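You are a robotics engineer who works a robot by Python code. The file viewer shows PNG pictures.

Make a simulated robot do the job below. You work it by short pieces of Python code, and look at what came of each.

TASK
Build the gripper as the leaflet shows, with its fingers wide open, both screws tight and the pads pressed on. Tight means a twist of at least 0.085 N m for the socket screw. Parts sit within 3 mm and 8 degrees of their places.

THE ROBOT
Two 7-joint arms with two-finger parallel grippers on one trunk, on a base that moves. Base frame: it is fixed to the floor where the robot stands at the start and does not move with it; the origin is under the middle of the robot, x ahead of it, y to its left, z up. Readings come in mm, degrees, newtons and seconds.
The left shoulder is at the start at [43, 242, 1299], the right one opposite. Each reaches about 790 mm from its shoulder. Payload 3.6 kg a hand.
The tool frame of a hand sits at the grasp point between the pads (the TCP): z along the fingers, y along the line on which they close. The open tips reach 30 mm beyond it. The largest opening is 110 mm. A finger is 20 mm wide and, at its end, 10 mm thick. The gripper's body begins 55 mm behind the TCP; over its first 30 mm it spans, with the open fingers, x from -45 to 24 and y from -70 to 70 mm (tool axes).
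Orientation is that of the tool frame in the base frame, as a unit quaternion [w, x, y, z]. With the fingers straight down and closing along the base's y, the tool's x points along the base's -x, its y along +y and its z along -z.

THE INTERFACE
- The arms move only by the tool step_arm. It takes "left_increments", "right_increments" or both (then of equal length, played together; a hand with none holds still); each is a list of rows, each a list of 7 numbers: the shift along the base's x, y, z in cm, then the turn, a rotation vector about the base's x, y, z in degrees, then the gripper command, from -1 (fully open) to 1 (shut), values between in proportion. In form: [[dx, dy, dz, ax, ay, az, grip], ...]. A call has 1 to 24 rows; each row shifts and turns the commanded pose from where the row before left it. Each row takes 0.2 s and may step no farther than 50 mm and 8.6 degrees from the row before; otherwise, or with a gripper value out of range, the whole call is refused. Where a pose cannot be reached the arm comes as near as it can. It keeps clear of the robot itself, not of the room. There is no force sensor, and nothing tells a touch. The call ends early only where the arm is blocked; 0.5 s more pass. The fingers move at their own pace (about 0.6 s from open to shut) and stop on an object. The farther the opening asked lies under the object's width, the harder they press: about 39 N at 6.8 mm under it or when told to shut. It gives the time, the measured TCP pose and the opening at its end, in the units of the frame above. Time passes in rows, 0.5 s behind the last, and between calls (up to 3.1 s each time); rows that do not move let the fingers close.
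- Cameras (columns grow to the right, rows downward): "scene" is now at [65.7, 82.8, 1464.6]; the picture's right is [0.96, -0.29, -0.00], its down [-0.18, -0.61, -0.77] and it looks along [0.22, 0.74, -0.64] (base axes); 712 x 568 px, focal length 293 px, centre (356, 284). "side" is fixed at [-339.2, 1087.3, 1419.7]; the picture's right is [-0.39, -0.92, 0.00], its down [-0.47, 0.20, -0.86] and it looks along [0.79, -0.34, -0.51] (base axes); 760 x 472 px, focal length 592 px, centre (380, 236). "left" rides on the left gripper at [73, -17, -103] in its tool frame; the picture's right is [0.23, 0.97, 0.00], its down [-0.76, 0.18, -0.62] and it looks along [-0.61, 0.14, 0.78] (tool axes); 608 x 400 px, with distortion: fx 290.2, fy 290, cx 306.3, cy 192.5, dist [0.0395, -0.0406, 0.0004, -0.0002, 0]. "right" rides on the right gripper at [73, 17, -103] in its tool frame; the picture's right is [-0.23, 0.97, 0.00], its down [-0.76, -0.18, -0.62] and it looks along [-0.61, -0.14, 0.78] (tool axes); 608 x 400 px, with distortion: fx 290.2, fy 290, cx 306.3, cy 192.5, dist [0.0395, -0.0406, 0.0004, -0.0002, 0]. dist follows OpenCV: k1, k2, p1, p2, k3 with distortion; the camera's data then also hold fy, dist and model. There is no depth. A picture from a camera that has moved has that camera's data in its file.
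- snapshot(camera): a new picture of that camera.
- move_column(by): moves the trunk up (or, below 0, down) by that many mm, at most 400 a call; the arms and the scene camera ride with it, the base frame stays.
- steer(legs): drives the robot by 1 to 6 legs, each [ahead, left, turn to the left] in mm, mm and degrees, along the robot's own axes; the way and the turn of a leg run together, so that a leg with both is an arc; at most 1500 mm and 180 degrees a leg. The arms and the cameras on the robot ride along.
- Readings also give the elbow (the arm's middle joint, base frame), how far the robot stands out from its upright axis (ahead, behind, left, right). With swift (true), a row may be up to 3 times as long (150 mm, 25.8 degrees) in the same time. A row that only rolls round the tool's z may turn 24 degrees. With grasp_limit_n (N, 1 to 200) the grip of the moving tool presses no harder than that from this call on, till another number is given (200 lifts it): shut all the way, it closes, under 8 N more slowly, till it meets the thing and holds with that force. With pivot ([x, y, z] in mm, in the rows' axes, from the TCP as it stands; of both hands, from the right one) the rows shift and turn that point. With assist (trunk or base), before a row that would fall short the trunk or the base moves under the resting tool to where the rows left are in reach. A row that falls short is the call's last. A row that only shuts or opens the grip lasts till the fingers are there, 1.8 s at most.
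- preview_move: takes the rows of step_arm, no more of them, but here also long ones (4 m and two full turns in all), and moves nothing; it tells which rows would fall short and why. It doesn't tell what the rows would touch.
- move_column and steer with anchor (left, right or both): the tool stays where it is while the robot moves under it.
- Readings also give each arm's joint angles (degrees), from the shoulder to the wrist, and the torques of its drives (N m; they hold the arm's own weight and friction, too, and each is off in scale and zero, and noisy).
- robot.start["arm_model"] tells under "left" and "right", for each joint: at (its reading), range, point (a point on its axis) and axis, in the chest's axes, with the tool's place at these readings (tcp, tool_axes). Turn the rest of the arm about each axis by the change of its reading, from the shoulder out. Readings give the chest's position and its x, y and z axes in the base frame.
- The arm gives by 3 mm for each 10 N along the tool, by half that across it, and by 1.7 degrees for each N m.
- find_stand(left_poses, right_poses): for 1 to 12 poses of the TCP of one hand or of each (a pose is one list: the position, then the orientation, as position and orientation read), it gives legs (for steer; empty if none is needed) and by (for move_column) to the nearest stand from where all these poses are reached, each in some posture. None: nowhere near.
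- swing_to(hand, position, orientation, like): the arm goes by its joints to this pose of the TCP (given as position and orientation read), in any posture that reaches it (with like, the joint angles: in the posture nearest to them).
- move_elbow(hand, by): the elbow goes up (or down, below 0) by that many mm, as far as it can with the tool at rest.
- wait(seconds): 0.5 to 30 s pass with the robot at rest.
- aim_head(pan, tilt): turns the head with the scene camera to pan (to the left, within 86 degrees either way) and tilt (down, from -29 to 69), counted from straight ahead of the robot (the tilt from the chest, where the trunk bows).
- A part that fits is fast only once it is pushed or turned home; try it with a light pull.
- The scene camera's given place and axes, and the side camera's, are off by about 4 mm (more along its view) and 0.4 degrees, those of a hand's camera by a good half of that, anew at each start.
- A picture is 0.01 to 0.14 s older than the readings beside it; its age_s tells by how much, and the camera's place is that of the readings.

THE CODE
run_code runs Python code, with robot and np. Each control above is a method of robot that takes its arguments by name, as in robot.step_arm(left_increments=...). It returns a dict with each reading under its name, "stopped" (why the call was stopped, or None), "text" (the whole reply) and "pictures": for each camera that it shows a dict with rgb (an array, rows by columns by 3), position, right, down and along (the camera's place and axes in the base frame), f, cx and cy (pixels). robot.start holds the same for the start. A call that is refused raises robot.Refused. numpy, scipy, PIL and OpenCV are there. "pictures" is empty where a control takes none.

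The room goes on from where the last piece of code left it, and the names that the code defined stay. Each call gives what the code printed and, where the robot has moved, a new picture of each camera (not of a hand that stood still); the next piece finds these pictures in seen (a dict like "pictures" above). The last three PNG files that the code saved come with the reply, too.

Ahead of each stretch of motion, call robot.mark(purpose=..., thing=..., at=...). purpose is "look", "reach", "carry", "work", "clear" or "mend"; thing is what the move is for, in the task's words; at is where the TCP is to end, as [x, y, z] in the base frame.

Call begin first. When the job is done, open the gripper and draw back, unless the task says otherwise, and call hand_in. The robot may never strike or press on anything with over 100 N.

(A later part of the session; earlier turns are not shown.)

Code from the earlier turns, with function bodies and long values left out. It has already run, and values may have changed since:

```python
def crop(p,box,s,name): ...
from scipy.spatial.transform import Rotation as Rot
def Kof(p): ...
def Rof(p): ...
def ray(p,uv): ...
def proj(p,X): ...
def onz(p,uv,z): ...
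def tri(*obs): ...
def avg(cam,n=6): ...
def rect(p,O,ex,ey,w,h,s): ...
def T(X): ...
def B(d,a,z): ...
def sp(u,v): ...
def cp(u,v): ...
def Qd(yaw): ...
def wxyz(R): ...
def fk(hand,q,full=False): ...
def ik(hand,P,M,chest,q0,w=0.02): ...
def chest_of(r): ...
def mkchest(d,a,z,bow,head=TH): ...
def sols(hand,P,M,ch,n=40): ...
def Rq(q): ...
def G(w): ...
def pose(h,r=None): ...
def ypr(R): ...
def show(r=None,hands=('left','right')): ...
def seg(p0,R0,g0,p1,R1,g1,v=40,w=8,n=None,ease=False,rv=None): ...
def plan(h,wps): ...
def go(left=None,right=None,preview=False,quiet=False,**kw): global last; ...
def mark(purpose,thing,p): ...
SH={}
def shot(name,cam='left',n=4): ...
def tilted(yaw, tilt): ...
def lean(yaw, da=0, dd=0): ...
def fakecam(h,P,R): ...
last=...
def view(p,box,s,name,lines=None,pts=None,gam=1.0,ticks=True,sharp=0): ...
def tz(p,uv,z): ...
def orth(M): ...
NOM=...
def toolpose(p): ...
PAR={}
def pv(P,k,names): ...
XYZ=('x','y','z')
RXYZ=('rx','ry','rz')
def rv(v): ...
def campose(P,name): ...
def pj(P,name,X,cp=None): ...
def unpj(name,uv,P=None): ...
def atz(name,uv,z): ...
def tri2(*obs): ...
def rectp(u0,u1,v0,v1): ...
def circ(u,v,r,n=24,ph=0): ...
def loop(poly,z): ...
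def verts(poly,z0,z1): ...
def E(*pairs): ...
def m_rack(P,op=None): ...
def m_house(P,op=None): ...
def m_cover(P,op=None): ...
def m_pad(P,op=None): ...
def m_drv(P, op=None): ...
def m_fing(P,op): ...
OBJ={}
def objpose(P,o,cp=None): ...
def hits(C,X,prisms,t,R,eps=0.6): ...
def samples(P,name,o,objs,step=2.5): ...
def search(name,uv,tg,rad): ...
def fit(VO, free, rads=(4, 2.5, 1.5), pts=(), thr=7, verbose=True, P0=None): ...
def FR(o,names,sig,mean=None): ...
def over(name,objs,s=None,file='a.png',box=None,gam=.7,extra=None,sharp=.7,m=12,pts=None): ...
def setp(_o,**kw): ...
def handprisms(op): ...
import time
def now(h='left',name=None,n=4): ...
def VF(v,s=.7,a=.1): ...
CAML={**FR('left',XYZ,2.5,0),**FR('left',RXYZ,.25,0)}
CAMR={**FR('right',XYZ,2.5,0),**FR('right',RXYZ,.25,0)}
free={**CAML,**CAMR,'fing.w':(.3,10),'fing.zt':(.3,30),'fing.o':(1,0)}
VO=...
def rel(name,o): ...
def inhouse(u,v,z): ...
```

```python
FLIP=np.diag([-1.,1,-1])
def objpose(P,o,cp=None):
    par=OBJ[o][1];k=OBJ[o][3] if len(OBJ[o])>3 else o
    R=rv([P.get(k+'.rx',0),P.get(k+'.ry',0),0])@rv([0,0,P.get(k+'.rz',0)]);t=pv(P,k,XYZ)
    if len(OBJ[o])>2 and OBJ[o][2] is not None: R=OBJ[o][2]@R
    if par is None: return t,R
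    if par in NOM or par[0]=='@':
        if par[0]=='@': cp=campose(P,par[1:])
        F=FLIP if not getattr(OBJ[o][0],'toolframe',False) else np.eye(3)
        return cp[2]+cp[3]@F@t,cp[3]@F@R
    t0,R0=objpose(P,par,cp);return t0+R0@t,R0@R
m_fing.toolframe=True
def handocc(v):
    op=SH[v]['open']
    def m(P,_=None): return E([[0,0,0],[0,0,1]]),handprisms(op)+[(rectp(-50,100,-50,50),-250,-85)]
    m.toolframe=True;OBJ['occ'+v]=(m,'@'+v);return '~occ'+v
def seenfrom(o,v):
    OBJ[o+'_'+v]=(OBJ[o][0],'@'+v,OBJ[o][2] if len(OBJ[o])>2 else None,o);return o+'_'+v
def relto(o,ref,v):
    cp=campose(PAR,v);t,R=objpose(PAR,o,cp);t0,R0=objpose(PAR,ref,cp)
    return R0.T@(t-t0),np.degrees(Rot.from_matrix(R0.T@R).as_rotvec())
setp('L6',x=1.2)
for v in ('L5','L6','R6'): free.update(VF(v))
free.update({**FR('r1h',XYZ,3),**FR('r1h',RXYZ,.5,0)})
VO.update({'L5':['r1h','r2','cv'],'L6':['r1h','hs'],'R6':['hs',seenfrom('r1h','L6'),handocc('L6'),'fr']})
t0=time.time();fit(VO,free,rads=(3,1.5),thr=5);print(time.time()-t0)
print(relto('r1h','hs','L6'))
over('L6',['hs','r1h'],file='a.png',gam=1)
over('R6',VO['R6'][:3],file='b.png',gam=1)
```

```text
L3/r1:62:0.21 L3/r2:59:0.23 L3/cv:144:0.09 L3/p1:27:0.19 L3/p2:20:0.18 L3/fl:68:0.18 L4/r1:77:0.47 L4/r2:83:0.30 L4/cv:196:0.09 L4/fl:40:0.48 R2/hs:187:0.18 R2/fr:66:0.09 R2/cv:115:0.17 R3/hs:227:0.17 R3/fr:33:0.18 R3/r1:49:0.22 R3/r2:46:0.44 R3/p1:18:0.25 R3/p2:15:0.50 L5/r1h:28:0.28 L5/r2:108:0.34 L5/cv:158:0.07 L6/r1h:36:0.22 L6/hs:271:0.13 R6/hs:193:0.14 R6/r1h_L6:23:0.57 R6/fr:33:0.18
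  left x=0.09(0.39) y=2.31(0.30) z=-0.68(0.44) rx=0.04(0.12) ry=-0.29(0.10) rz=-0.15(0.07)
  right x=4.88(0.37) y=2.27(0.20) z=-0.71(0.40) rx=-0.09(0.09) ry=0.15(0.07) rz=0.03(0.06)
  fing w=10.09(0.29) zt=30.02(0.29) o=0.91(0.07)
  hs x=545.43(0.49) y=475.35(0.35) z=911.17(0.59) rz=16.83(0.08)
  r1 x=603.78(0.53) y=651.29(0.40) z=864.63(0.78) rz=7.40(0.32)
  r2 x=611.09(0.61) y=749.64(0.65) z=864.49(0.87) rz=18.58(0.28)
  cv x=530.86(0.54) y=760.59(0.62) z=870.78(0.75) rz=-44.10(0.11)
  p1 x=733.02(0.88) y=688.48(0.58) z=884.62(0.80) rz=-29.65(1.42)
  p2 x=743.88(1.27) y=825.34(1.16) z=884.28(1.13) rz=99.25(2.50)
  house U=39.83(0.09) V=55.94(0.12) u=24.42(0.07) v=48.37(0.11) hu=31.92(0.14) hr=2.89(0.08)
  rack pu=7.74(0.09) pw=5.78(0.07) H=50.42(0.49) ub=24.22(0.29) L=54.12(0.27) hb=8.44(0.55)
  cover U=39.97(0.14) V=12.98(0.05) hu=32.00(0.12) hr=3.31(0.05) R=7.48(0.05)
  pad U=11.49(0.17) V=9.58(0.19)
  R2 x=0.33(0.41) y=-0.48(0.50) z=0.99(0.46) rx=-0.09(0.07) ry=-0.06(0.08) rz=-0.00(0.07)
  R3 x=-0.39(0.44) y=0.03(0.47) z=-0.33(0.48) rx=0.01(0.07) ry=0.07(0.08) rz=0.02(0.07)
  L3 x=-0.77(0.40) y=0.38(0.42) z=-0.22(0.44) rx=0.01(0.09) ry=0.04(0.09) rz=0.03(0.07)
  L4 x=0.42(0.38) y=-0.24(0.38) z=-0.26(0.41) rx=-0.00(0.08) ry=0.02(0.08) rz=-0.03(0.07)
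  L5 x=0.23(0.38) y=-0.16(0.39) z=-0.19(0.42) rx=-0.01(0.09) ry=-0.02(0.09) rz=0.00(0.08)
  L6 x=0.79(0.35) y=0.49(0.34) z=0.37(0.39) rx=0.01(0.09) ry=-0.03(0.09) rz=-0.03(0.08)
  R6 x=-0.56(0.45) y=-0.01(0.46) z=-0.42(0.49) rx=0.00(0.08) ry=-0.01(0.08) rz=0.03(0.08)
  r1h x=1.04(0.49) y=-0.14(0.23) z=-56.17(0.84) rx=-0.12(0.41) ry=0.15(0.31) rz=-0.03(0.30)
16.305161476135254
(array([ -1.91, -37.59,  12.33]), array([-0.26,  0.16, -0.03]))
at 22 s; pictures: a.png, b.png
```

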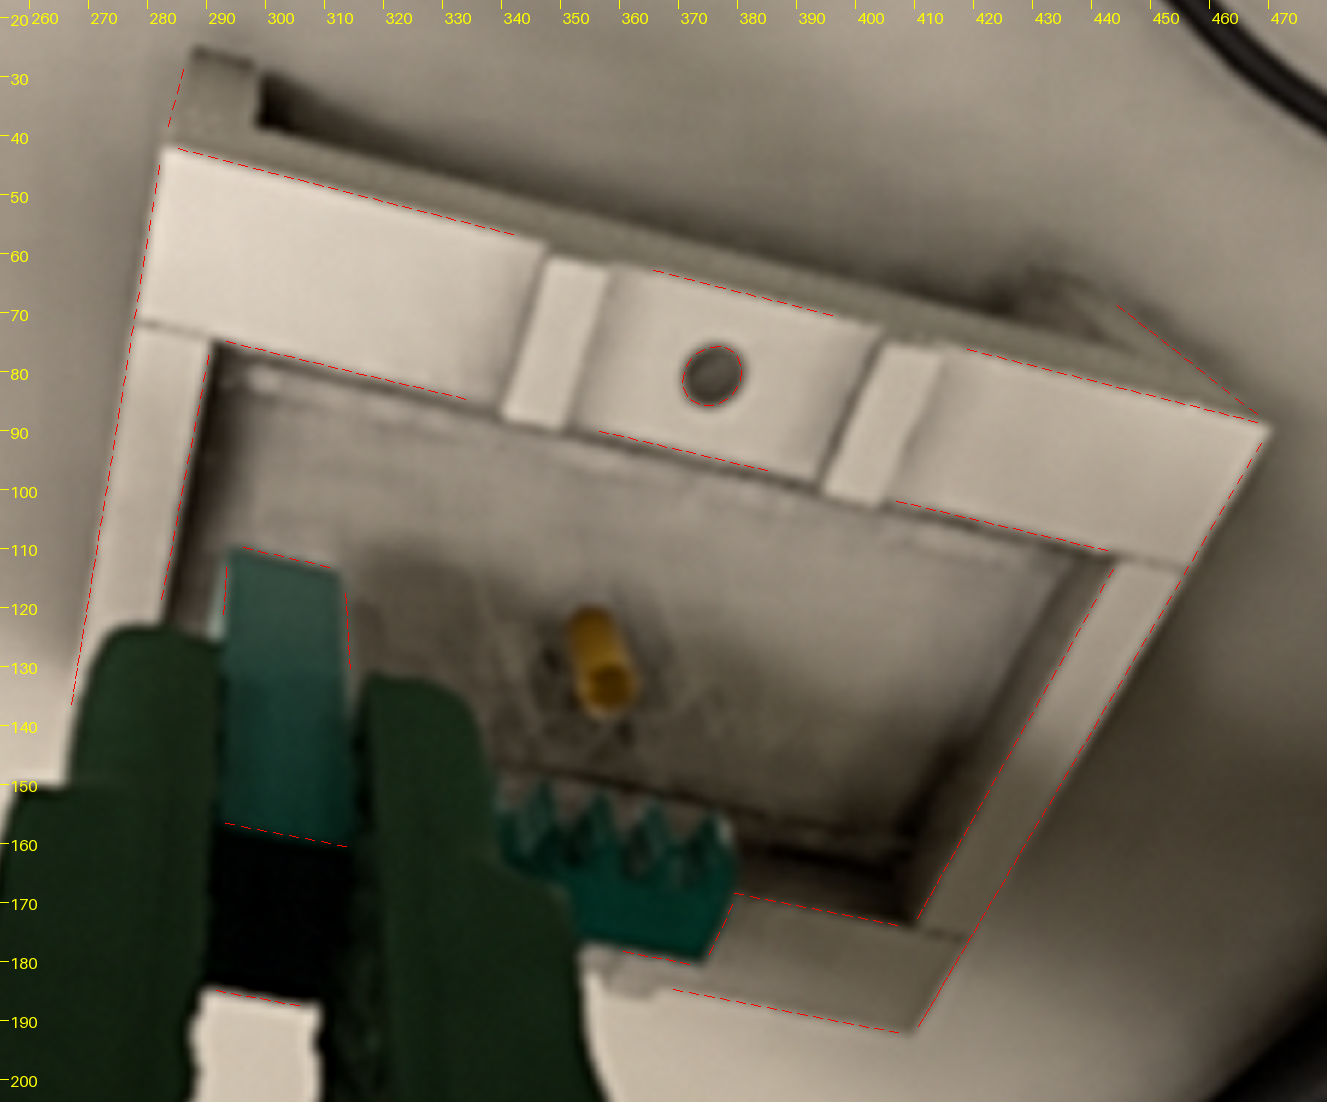

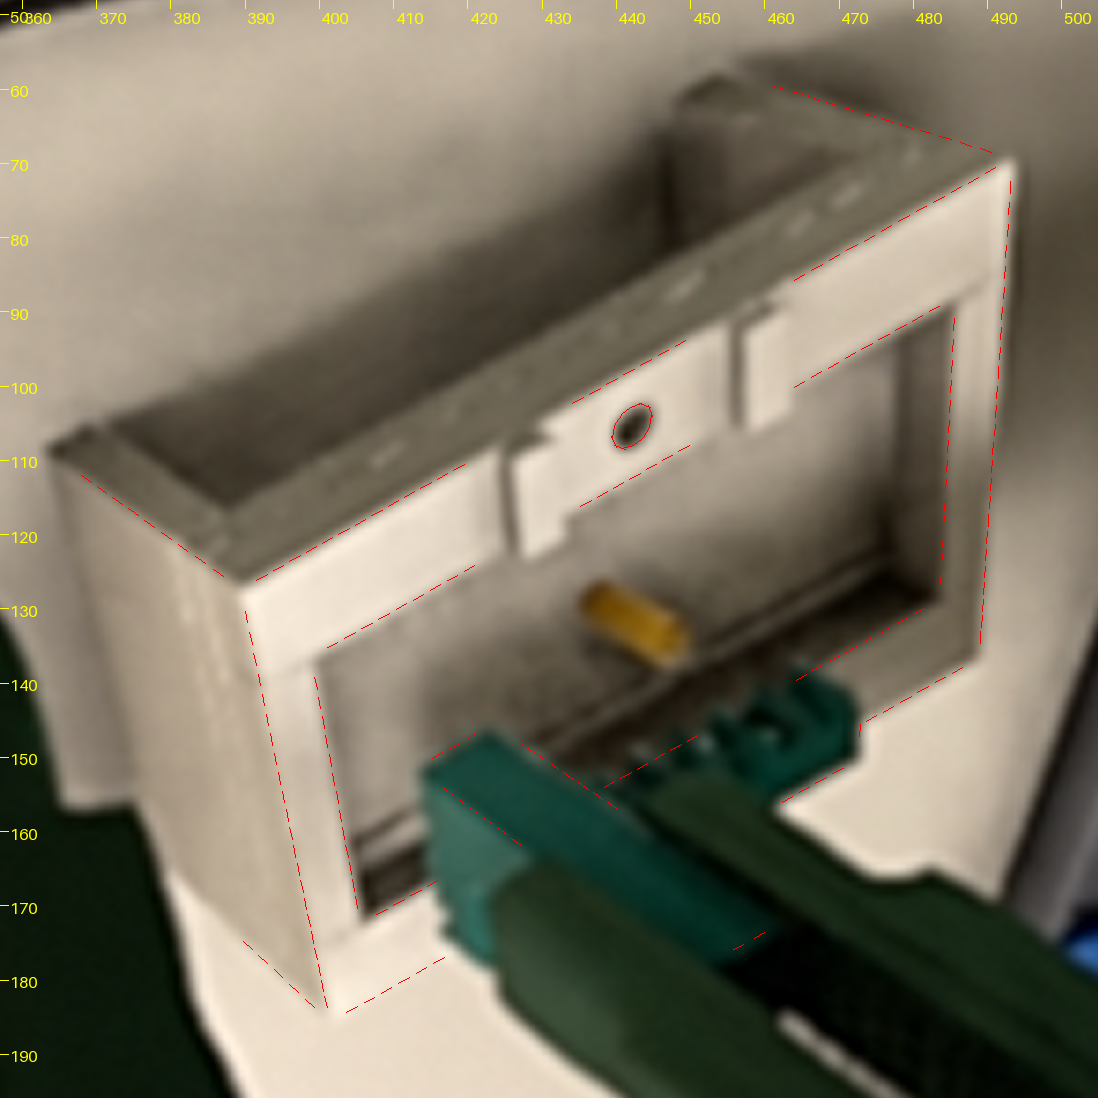

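```python
def inplane(v,uv,o,axis,val):
    C,d=unpj(v,uv);t,R=objpose(PAR,o,campose(PAR,v));c=R.T@(C-t);d=d@R
    return (c+d*((val-c[axis])/d[:,axis])[:,None]).squeeze()
print('floor',inplane('R3',[(477,100),(476.7,112)],'hs',1,48.4),inplane('L6',[(434,116),(425,133)],'hs',1,48.4),inplane('R2',[(255,229),(259,233)],'hs',1,-48.4))
print('rib',inplane('R3',[(420,152.3),(465,127.2)],'hs',2,-9),inplane('L6',[(350,149),(390,157)],'hs',2,-9),inplane('R2',[(280,229.5),(320,213.7)],'hs',2,-9))
print('rib front',inplane('L6',[(310,82),(355,93)],'hs',2,-8),inplane('L6',[(310,87),(355,97)],'hs',2,-8))
print('pin',inplane('L6',[(357.7,133),(354.7,124.7)],'hs',0,0),inplane('R3',[(446,134.3),(436.7,128.5)],'hs',1,0))
print('lug',inplane('L6',[(348,60.5),(358,62.7),(340,87.5),(350,89.7),(405,75),(414.5,77),(394,100),(404,102.5)],'hs',2,3))
now('left','L6b')
def hvec(u,v,z): return objpose(PAR,'hs')[1]@np.array([u,v,z],float)
go(left=[dict(dp=hvec(1.2,-3.4,-9),n=2)])
now('left','L7');now('right','R7')
```

```text
floor [[-7.65 48.4  -9.42]
 [ 6.93 48.4  -9.3 ]] [[-16.93  48.4   -9.16]
 [ -4.49  48.4   -8.92]] [[  0.5  -48.4   -8.97]
 [  8.94 -48.4   -9.23]]
rib [[ 17.77 -22.56  -9.  ]
 [ 17.94  33.74  -9.  ]] [[18.84  2.66 -9.  ]
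 [18.65 32.98 -9.  ]] [[ 16.44 -22.09  -9.  ]
 [ 17.34  33.34  -9.  ]]
rib front [[-20.27 -36.12  -8.  ]
 [-20.1   -7.35  -8.  ]] [[-17.37 -35.41  -8.  ]
 [-17.72  -6.52  -8.  ]]
pin [[ 0.   -0.17  3.81]
 [ 0.   -0.53 -7.97]] [[ 0.21  0.    4.27]
 [-0.28  0.   -9.57]]
lug [[-39.41 -19.66   3.  ]
 [-39.57 -13.98   3.  ]
 [-24.57 -19.54   3.  ]
 [-24.66 -13.53   3.  ]
 [-39.33  13.83   3.  ]
 [-39.51  19.5    3.  ]
 [-24.72  13.74   3.  ]
 [-24.63  20.14   3.  ]]
L6b tool [552.63 438.29 979.31] [16.87 -0.   -0.14] cam-cmd [-4.5   2.13 -1.54] [-0.14  0.    0.07] open 10.6
left T [556.66 435.28 973.2 ] yaw,tilt [16.81  0.24  0.21] err [-2.6   2.03  1.36] [ 0.3  -0.13  0.01] open 10.6 
   q [110.4, -3.9, -106.0, 82.7, 130.2, -89.8, 126.0] tau [13.89, 1.6, 5.28, -1.77, -0.06, 0.26, 0.07]
t 22.8 stopped None
L7 tool [556.23 434.22 971.53] [16.78  0.15  0.25] cam-cmd [-3.03  0.97 -0.31] [ 0.25 -0.15 -0.02] open 10.6
R7 tool [ 473.37  289.44 1025.7 ] [ 7.63  0.14 19.48] cam-cmd [-1.63 -0.56  0.7 ] [-0.13 -0.18  0.1 ] open 36.3
at 23 s; pictures: scene, left, side
```

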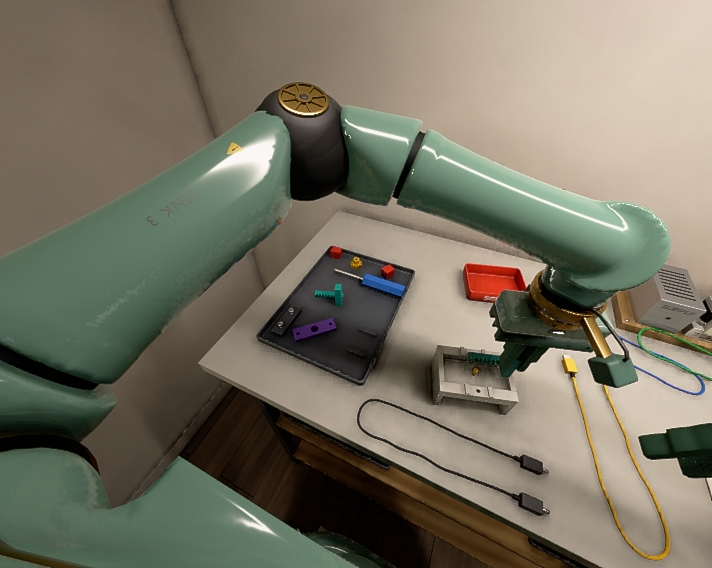

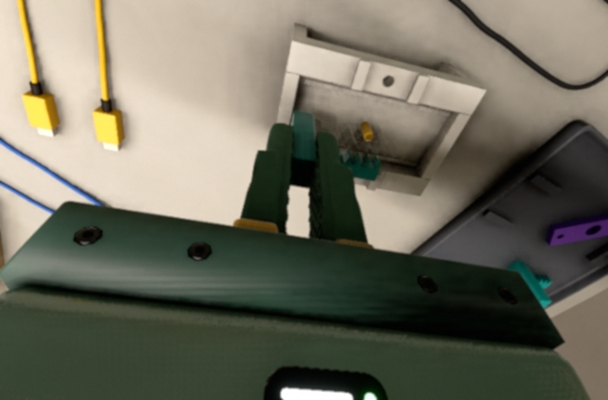

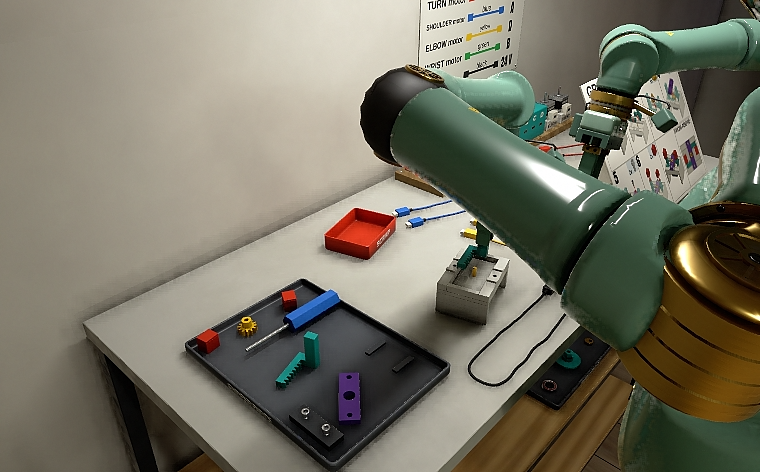

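```python
setp('house',dep=9,l0=13.6,l1=19.6)
def loc(lv,rvw,held,static=('hs',),extra=None,rads=(4,2,1.5),thr=5,verbose=True,robjs=None):
    vo={lv:[held]+list(static) if held else list(static)};fr=VF(lv,1.2,.12)
    if rvw:
        vo[rvw]=list(static if robjs is None else robjs)+([seenfrom(held,lv)] if held else [])+[handocc(lv)];fr.update(VF(rvw,1.2,.12))
    fr.update(extra or {})
    fit(vo,fr,rads=rads,thr=thr,verbose=verbose);return vo
vo=loc('L7','R7','r1h');print(relto('r1h','hs','L7'))
over('L7',vo['L7'],file='a.png',gam=1)
over('R7',vo['R7'],file='b.png',gam=1)
```

```text
L7/r1h:39:0.24 L7/hs:265:0.16 R7/hs:181:0.13 R7/r1h_L7:21:0.78
  L7 x=1.33(0.11) y=1.11(0.11) z=0.53(0.20) rx=0.00(0.11) ry=-0.10(0.09) rz=0.03(0.04)
  R7 x=1.03(0.38) y=0.85(0.29) z=-0.98(0.53) rx=-0.05(0.09) ry=-0.05(0.10) rz=-0.01(0.08)
(array([  1.35, -41.79,   4.72]), array([ 0.05, -0.15, -0.05]))
at 23 s; pictures: a.png, b.png
```

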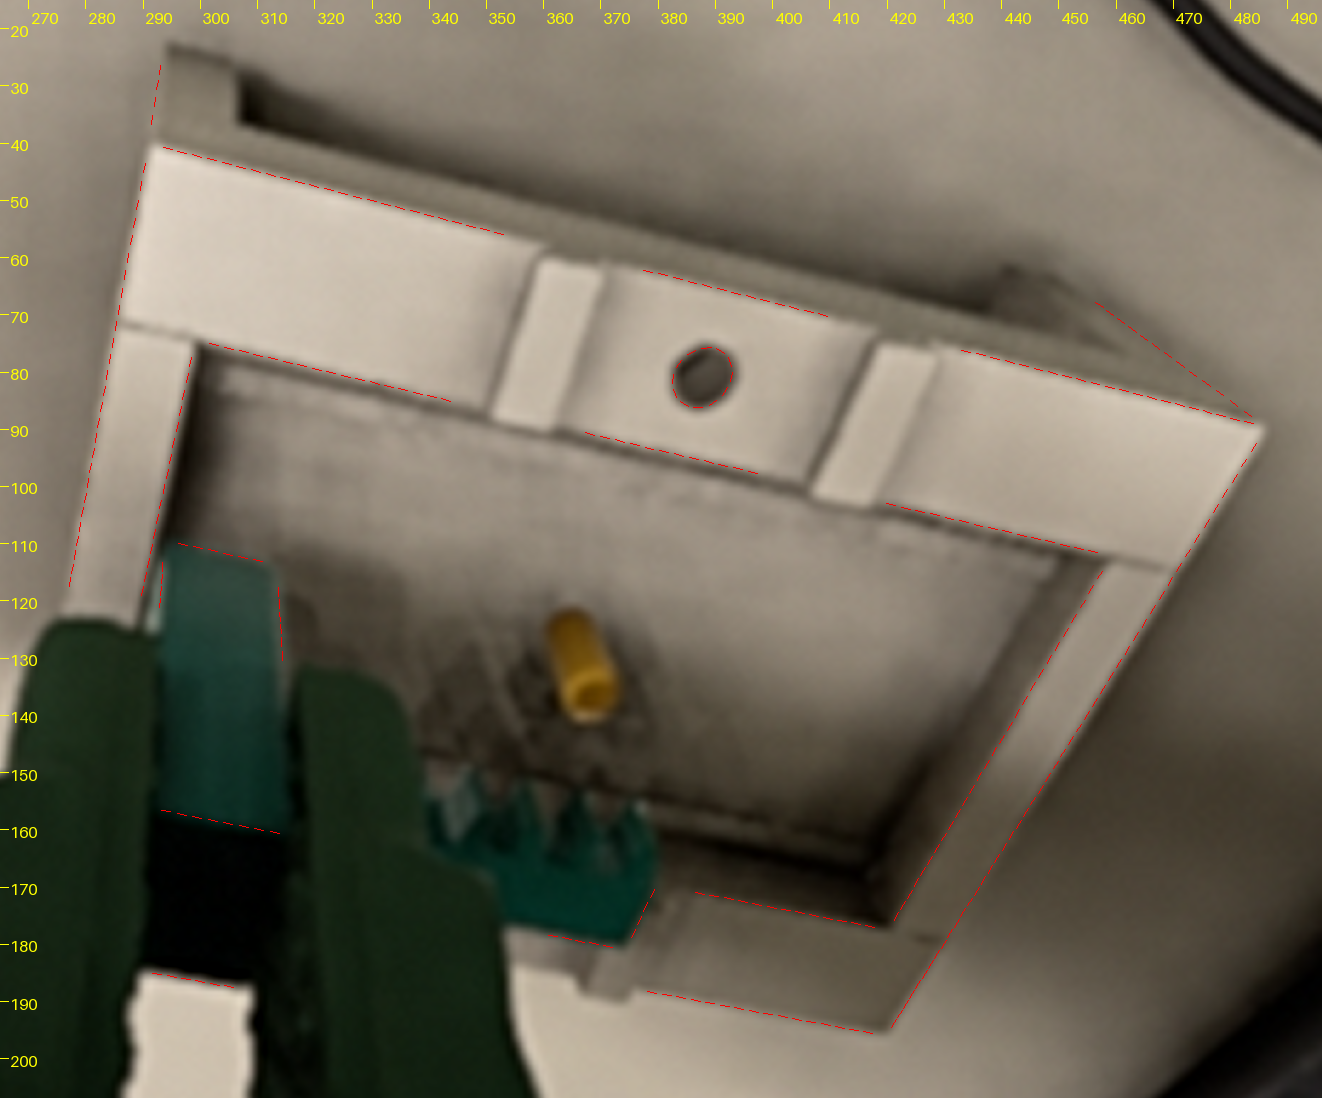

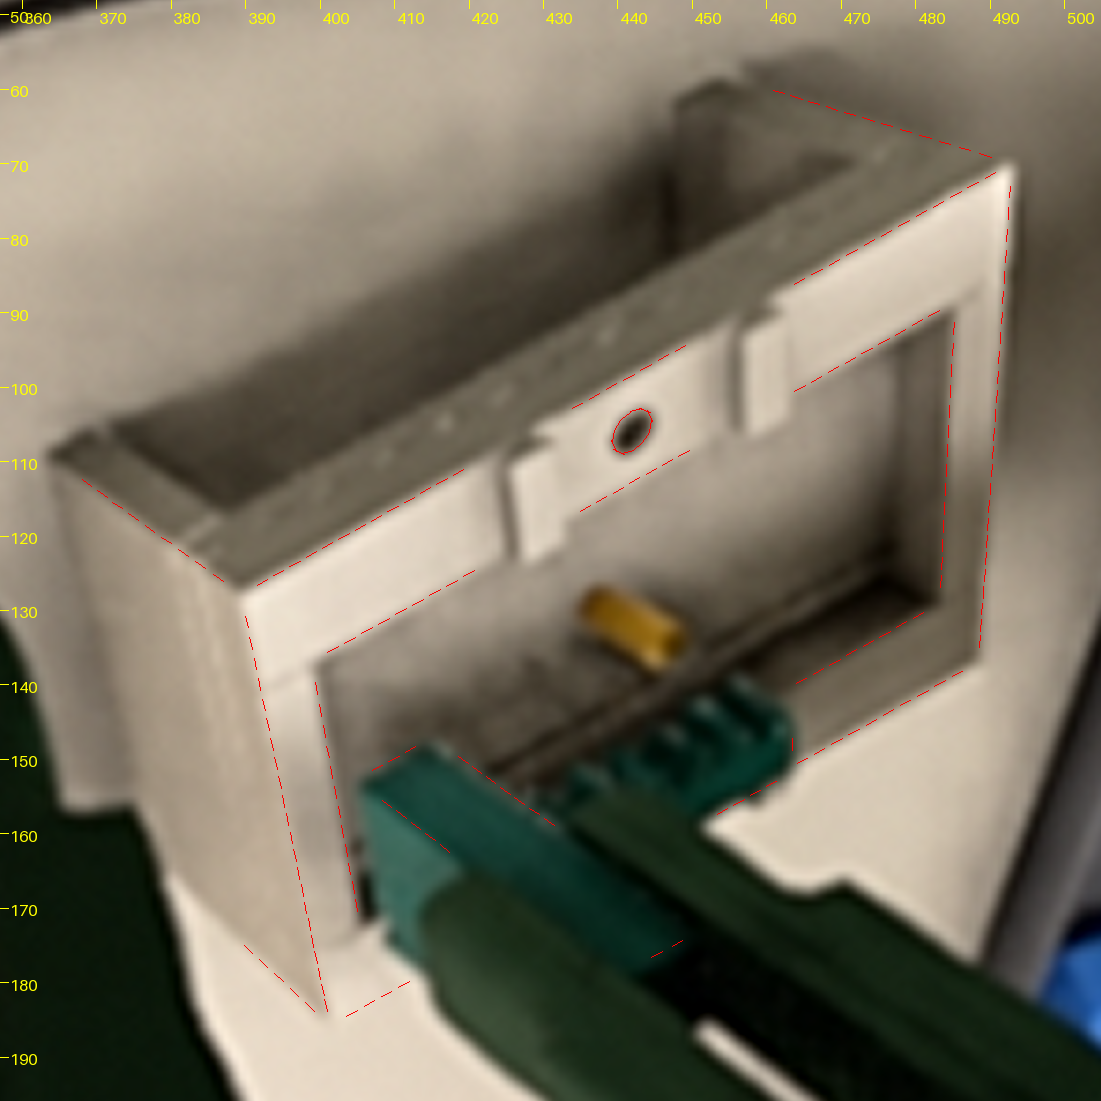

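```python
def m_rack(P,op=None):
    pu,pw,H,ub,ur,L,hb=pv(P,'rack',('pu','pw','H','ub','ur','L','hb'))
    post=rectp(-pu,pu,-pw,pw);bar=rectp(ur,ub,-pw,L);link=rectp(pu,ur,-pw,pw)
    e=[loop(post,H),verts(post[[0,3]],3,H),verts(post[[1,2]],hb+1,H),
       E([[ub,-pw,hb],[ub,L,hb]],[[ub,L,hb],[ur,L,hb]],[[ub,-pw,hb],[pu,-pw,hb]],[[-pu,-pw,0],[-pu,pw,0]],[[-pu,-pw,0],[15,-pw,0]],[[ub,-pw,0],[ub,-pw,hb]],[[-pu,pw,0],[pu,pw,0]])]
    return np.concatenate(e),[(post,0,H),(bar,0,hb),(link,0,hb)]
for k,v in list(OBJ.items()):
    if k[0]=='r': OBJ[k]=(m_rack,)+v[1:]
def handocc(v):
    op=SH[v]['open'];y=op/2+.8
    def m(P,_=None): return E([[0,0,0],[0,0,1]]),[(rectp(-10.3,10.3,y,y+10),-60,30.5),(rectp(-10.3,10.3,-y-10,-y),-60,30.5),(rectp(-10.3,10.3,y,y+16),-60,9),(rectp(-10.3,10.3,-y-16,-y),-60,9),(rectp(-45,24,-70,70),-85,-55),(rectp(-50,100,-50,50),-250,-85)]
    m.toolframe=True;OBJ['occ'+v]=(m,'@'+v);return '~occ'+v
go(left=[dict(dp=hvec(-2.4,.4,-2),n=1),dict(dp=hvec(0,0,-6.5),n=2)])
now('left','L8');now('right','R8')
vo=loc('L8','R8','r1h');print(relto('r1h','hs','L8'))
over('L8',vo['L8'],file='a.png',gam=1)
over('R8',vo['R8'],file='b.png',gam=1)
```

```text
left T [555.55 433.81 971.5 ] yaw,tilt [16.8   1.1   0.96] err [-1.29  0.86  8.16] [ 1.33 -0.6   0.01] open 10.6 
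   q [110.6, -4.6, -106.5, 82.7, 129.7, -89.9, 126.7] tau [7.33, -0.77, 2.28, -0.74, 0.71, 0.97, 0.07]
t 23.6 stopped None
L8 tool [555.94 432.76 971.3 ] [16.83  1.05  0.9 ] cam-cmd [-0.91 -0.18  7.96] [ 0.9  -1.05  0.04] open 10.6
R8 tool [ 473.03  289.6  1025.72] [ 7.63  0.16 19.47] cam-cmd [-1.97 -0.4   0.72] [-0.13 -0.2   0.1 ] open 36.3
L8/r1h:43:0.52 L8/hs:276:0.19 R8/hs:188:0.13 R8/r1h_L8:31:0.83
  L8 x=0.74(0.11) y=1.65(0.11) z=-0.29(0.21) rx=0.01(0.10) ry=-0.08(0.09) rz=-0.06(0.04)
  R8 x=1.11(0.38) y=0.85(0.26) z=-1.01(0.50) rx=-0.05(0.09) ry=-0.01(0.09) rz=-0.02(0.07)
(array([  1.27, -42.06,   3.71]), array([ 0.41, -1.19, -0.08]))
at 24 s; pictures: scene, side, a.png, b.png
```

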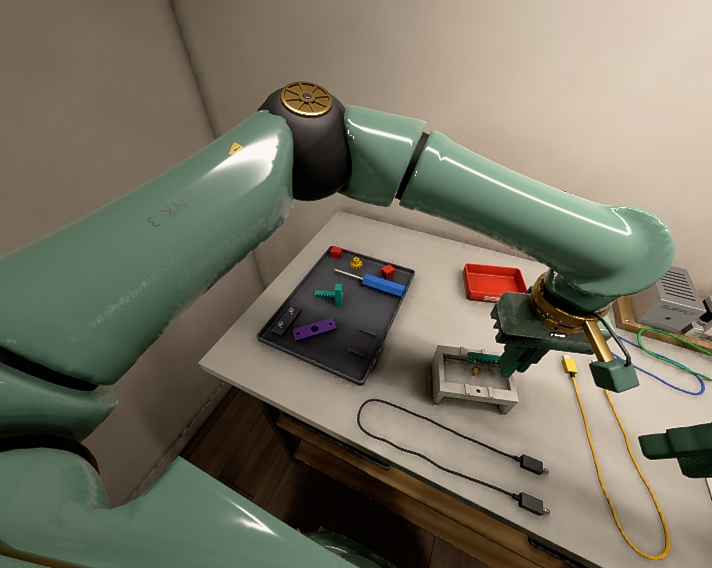

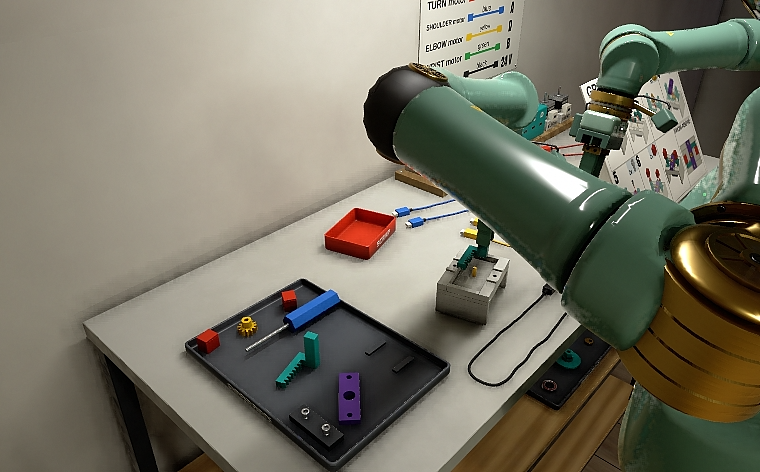

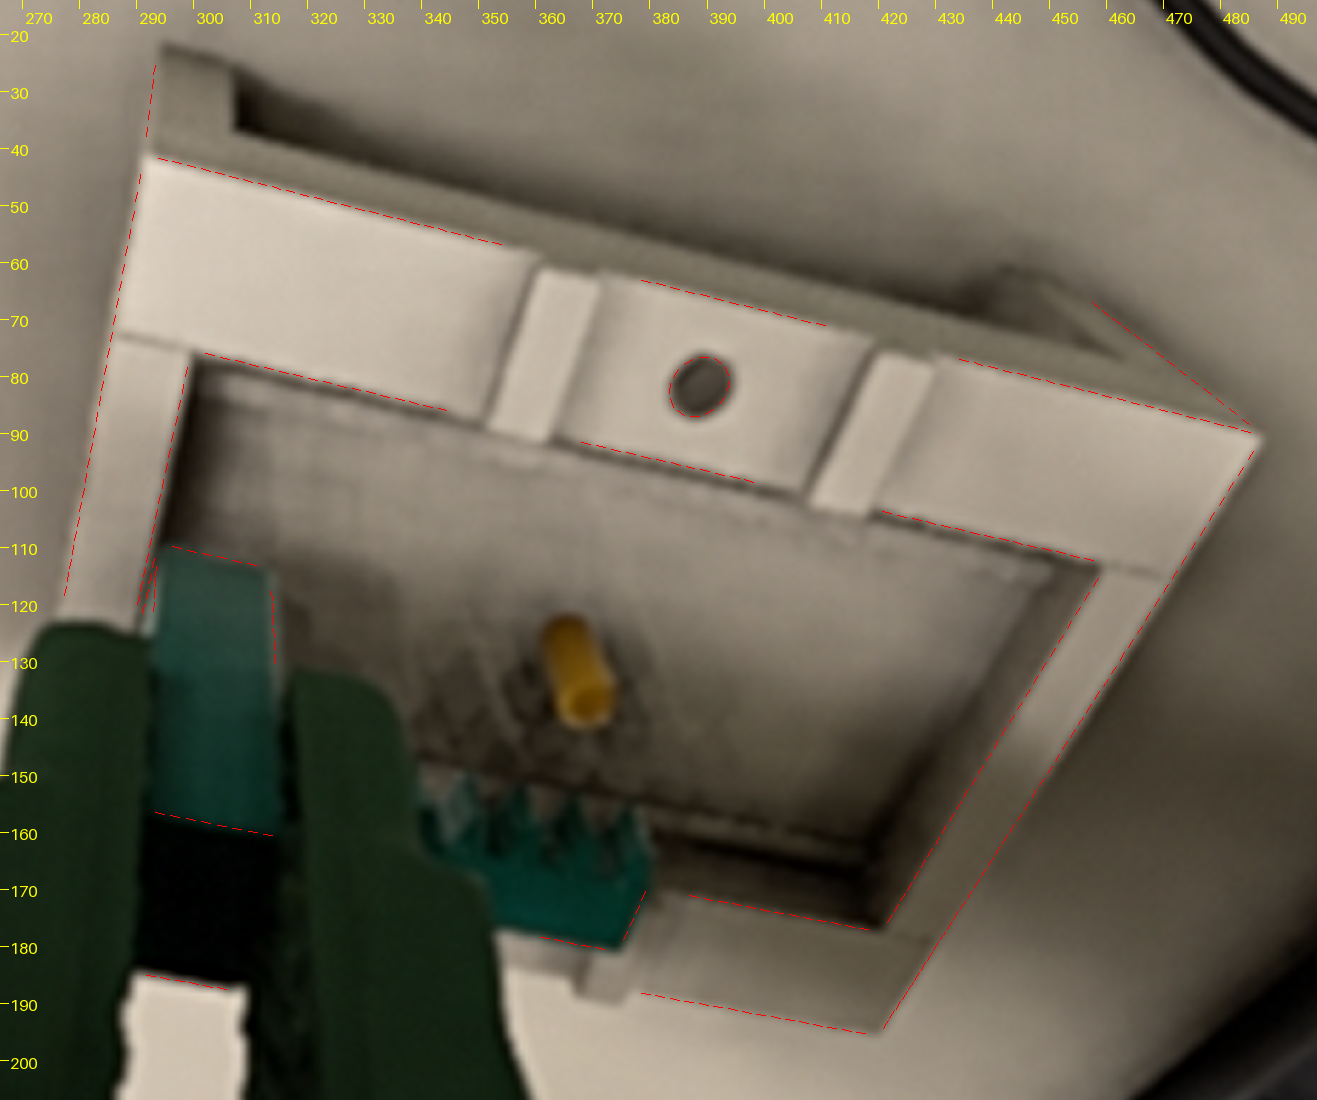

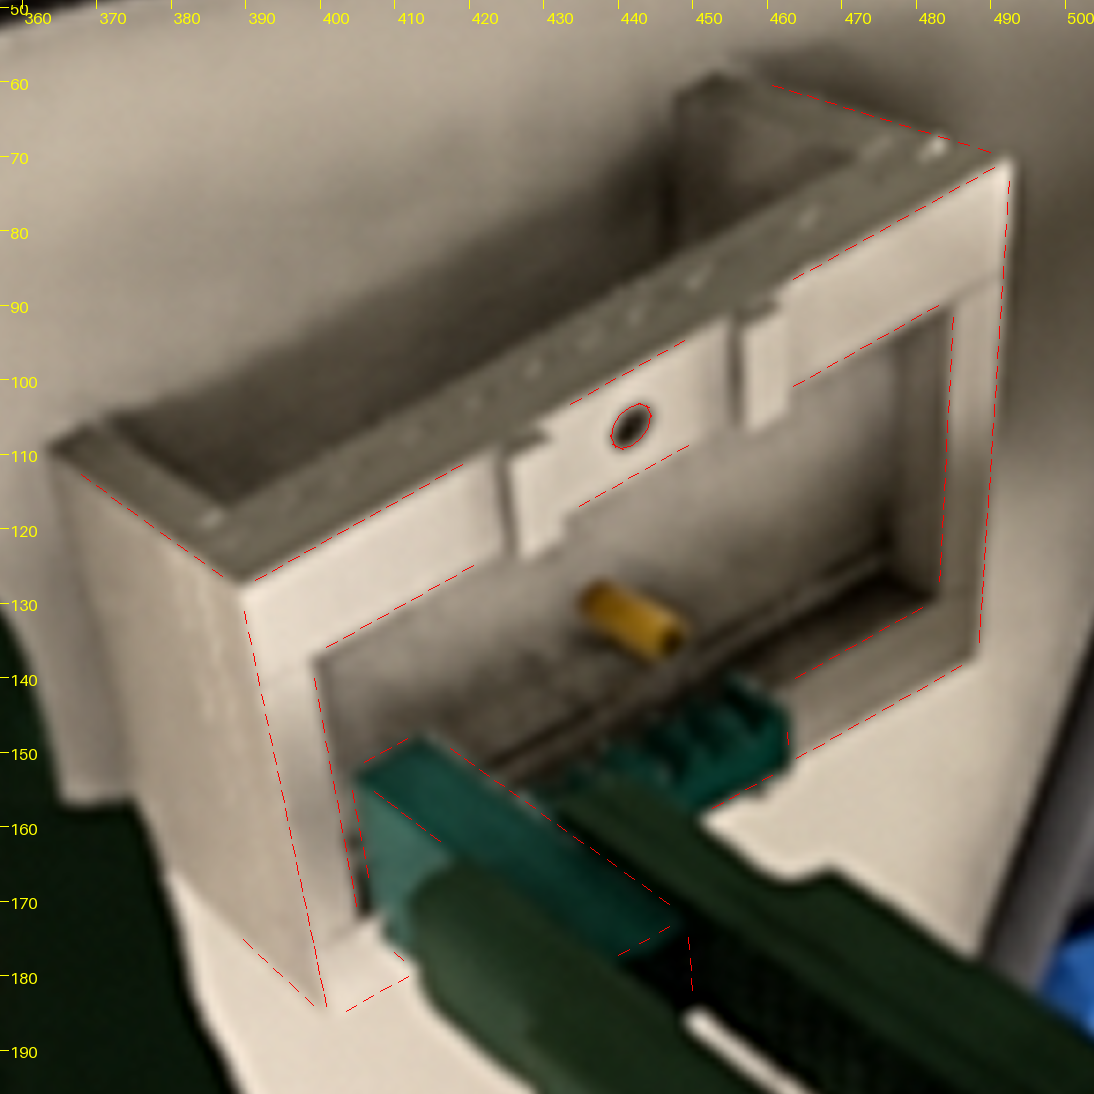

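```python
mark("mend","first rack",inhouse(-1,-41.5,62))
go(left=[dict(dp=hvec(0,0,7),n=1),dict(dp=hvec(-1.3,.3,2.5),n=1)])
now('left','L9');now('right','R9')
vo=loc('L9','R9','r1h',verbose=False)
vo.update({k:VO[k] for k in ('L6','R6')});vo['R6']=['hs',seenfrom('r1h','L6'),handocc('L6')]
vo.update({'L7':['r1h','hs'],'R7':['hs',seenfrom('r1h','L7'),handocc('L7')]})
fr={**FR('r1h',XYZ,3),**FR('r1h',RXYZ,.4,0)}
for v in vo: fr.update(VF(v,1.2,.12))
fit(vo,fr,rads=(2.5,1.5),thr=4)
print(relto('r1h','hs','L9'))
over('L9',vo['L9'],file='a.png',gam=1)
over('R9',vo['R9'],file='b.png',gam=1)
```

```text
left T [554.45 433.54 971.9 ] yaw,tilt [16.81 -0.01 -0.11] err [-1.07  0.69 -0.94] [-0.11 -0.04  0.01] open 10.6 
   q [110.5, -3.8, -105.9, 83.3, 130.1, -89.4, 126.3] tau [14.86, 2.03, 6.8, -1.78, 0.05, 0.04, 0.01]
t 24.3 stopped None
L9 tool [553.79 433.13 972.44] [16.91  0.01 -0.12] cam-cmd [-1.73  0.28 -0.4 ] [-0.12 -0.01  0.11] open 10.6
R9 tool [ 475.13  289.98 1023.32] [ 7.65 -0.06 19.44] cam-cmd [ 0.13 -0.02 -1.68] [-0.16  0.02  0.12] open 36.3
L9/r1h:42:0.25 L9/hs:269:0.18 R9/hs:186:0.14 R9/r1h_L9:32:0.67 L6/r1h:42:0.27 L6/hs:271:0.13 R6/hs:195:0.13 R6/r1h_L6:40:0.60 L7/r1h:43:0.30 L7/hs:268:0.16 R7/hs:184:0.13 R7/r1h_L7:37:0.74
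  r1h x=0.97(0.20) y=-0.14(0.12) z=-55.97(0.32) rx=-0.11(0.27) ry=0.09(0.17) rz=0.05(0.18)
  L9 x=1.74(0.11) y=0.88(0.11) z=-0.48(0.20) rx=0.01(0.10) ry=-0.12(0.09) rz=-0.08(0.04)
  R9 x=0.35(0.39) y=0.21(0.27) z=0.64(0.52) rx=0.05(0.09) ry=-0.09(0.09) rz=-0.01(0.08)
  L6 x=0.81(0.12) y=0.49(0.12) z=0.33(0.18) rx=0.02(0.10) ry=-0.03(0.09) rz=-0.03(0.04)
  R6 x=-0.65(0.38) y=0.01(0.25) z=-0.49(0.49) rx=0.01(0.08) ry=-0.04(0.09) rz=0.02(0.08)
  L7 x=1.34(0.11) y=1.10(0.11) z=0.52(0.20) rx=0.01(0.10) ry=-0.09(0.09) rz=0.03(0.04)
  R7 x=1.03(0.38) y=0.88(0.28) z=-0.99(0.53) rx=-0.06(0.09) ry=-0.05(0.10) rz=-0.01(0.08)
(array([ -1.23, -42.76,   4.82]), array([-0.25, -0.01,  0.04]))
at 24 s; pictures: scene, side, a.png, b.png
```

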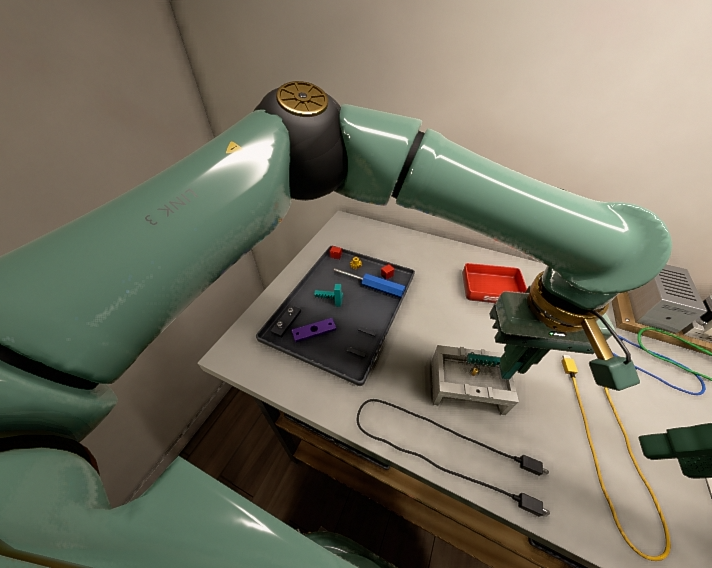

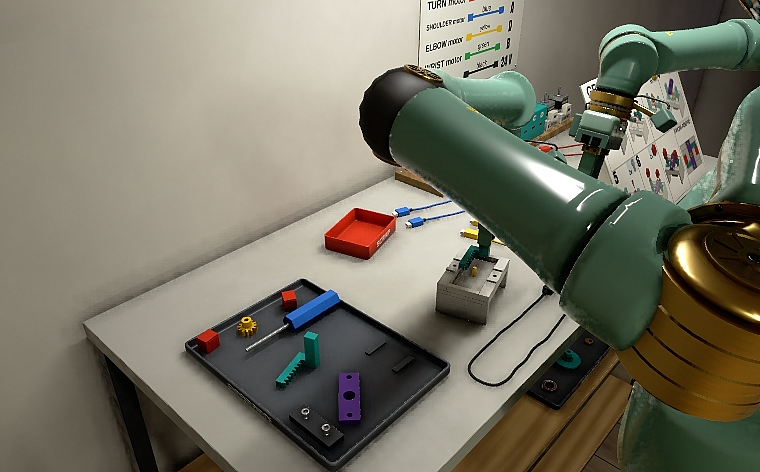

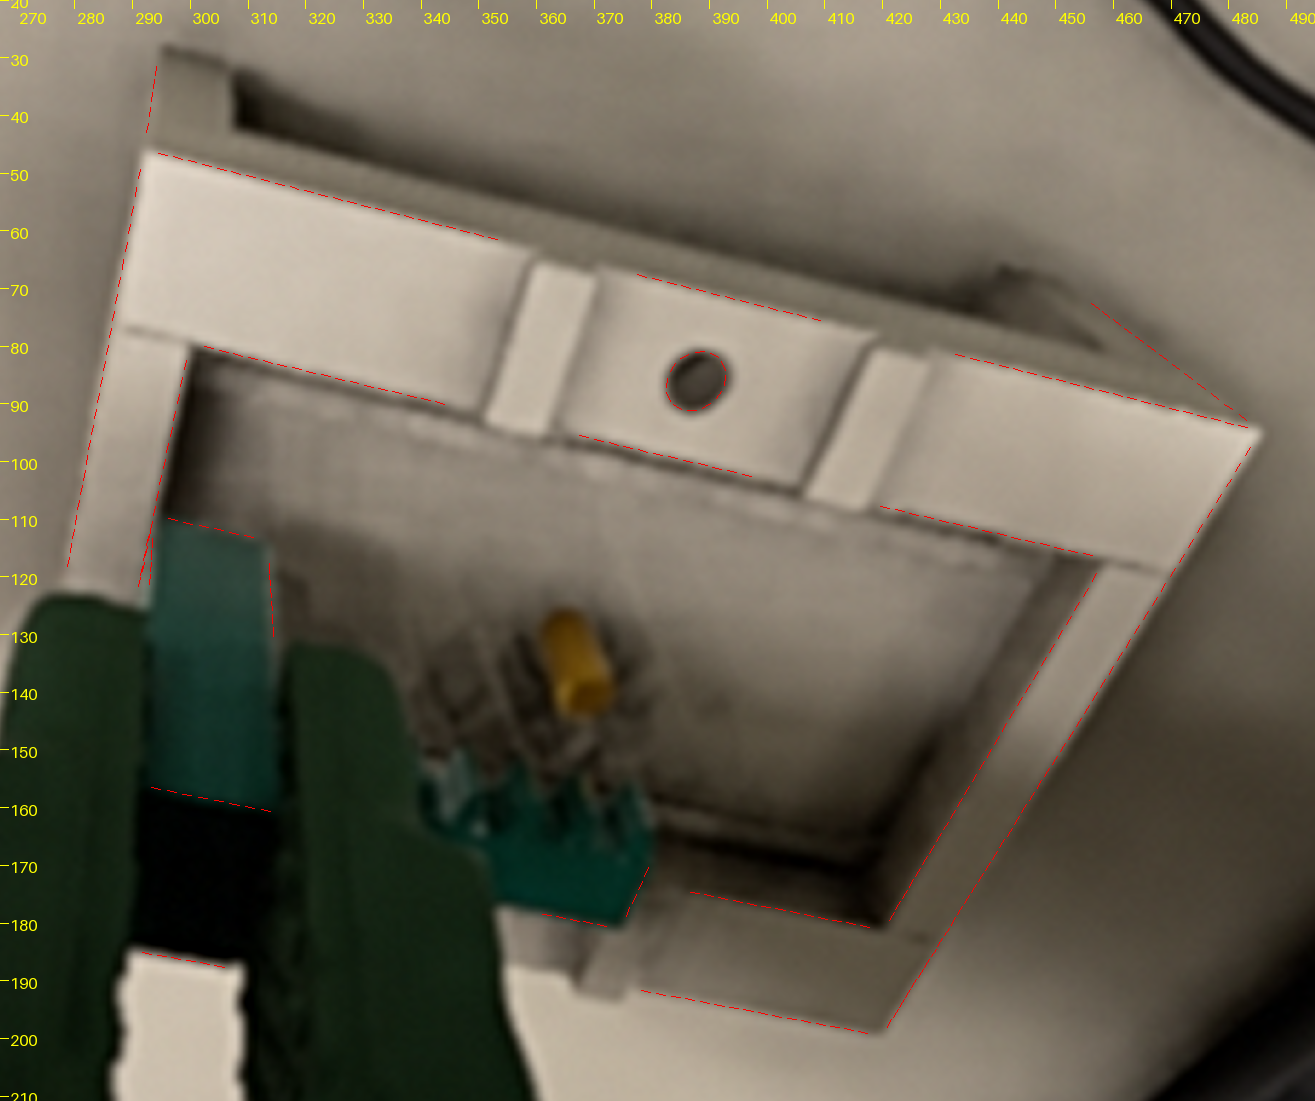

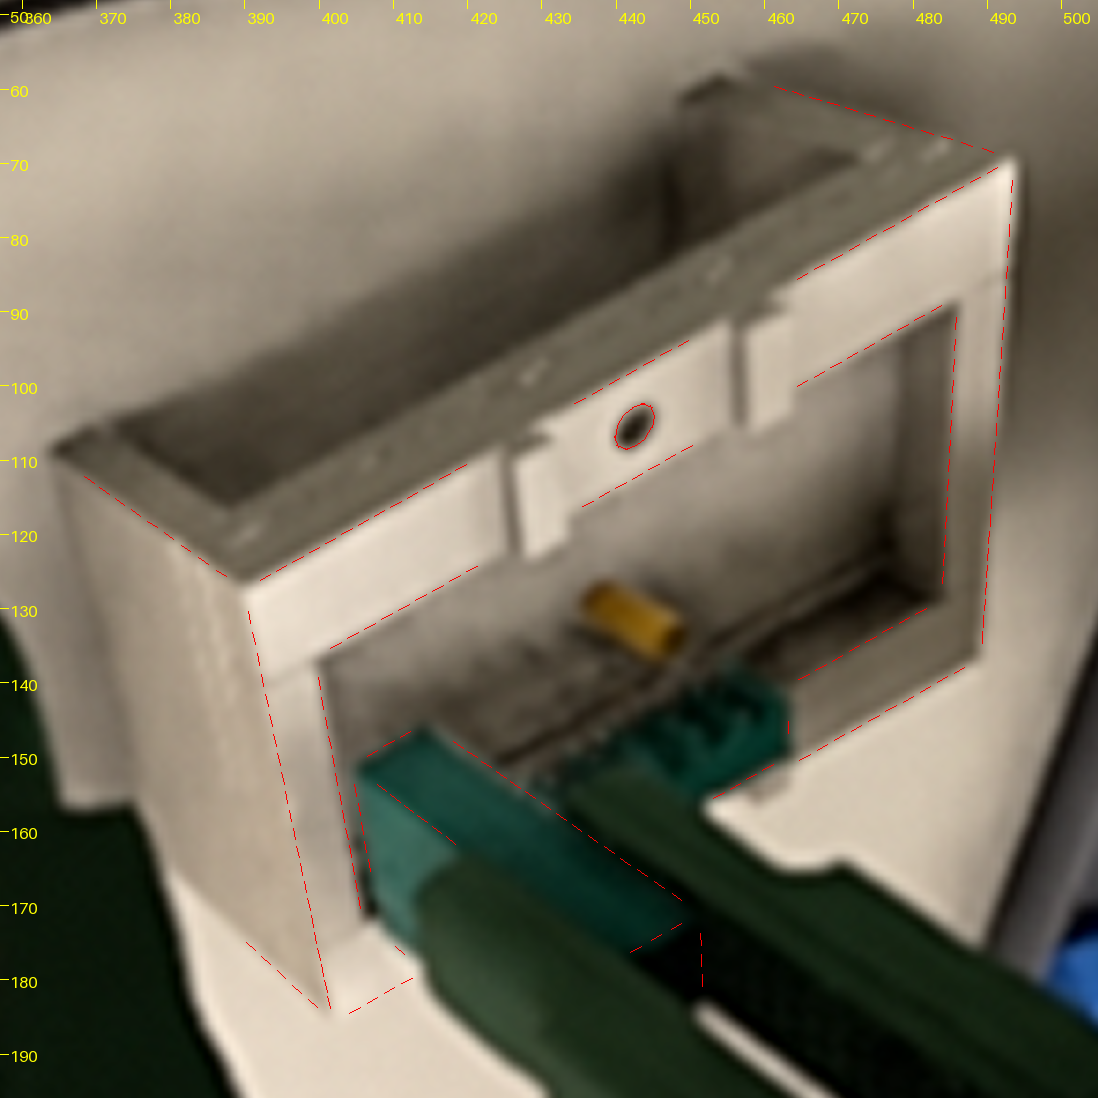

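```python
mark("carry","first rack",inhouse(0,-42,47))
go(left=[dict(dp=hvec(0,1.4,-1.5),n=1),dict(dp=hvec(0,0,-7),n=2)])
now('left','L10');now('right','R10')
vo=loc('L10','R10','r1h');print(relto('r1h','hs','L10'))
over('L10',vo['L10'],file='a.png',gam=1)
over('R10',vo['R10'],file='b.png',gam=1)
```

```text
left T [554.75 434.94 963.5 ] yaw,tilt [16.81 -0.01 -0.11] err [-0.36  0.75 -0.84] [-0.11 -0.04  0.01] open 10.6 
   q [109.5, -3.8, -106.4, 83.4, 129.0, -88.6, 126.3] tau [14.88, 1.72, 6.8, -1.46, -0.1, 0.06, 0.02]
t 25.3 stopped None
L10 tool [554.04 432.96 964.51] [16.75  0.02 -0.02] cam-cmd [-1.08 -1.23  0.17] [-0.02 -0.02 -0.05] open 10.6
R10 tool [ 475.19  290.07 1023.33] [ 7.65 -0.05 19.44] cam-cmd [ 0.19  0.07 -1.67] [-0.16  0.01  0.12] open 36.3
L10/r1h:40:0.31 L10/hs:270:0.18 R10/hs:186:0.16 R10/r1h_L10:23:0.68
  L10 x=0.36(0.10) y=1.57(0.09) z=-1.06(0.20) rx=-0.05(0.10) ry=-0.08(0.09) rz=0.02(0.04)
  R10 x=0.37(0.39) y=0.12(0.28) z=0.71(0.53) rx=0.06(0.09) ry=-0.09(0.09) rz=0.00(0.08)
(array([ -2.2 , -41.89,  -3.69]), array([-0.2 ,  0.02, -0.02]))
at 25 s; pictures: scene, left, side, a.png, b.png
```

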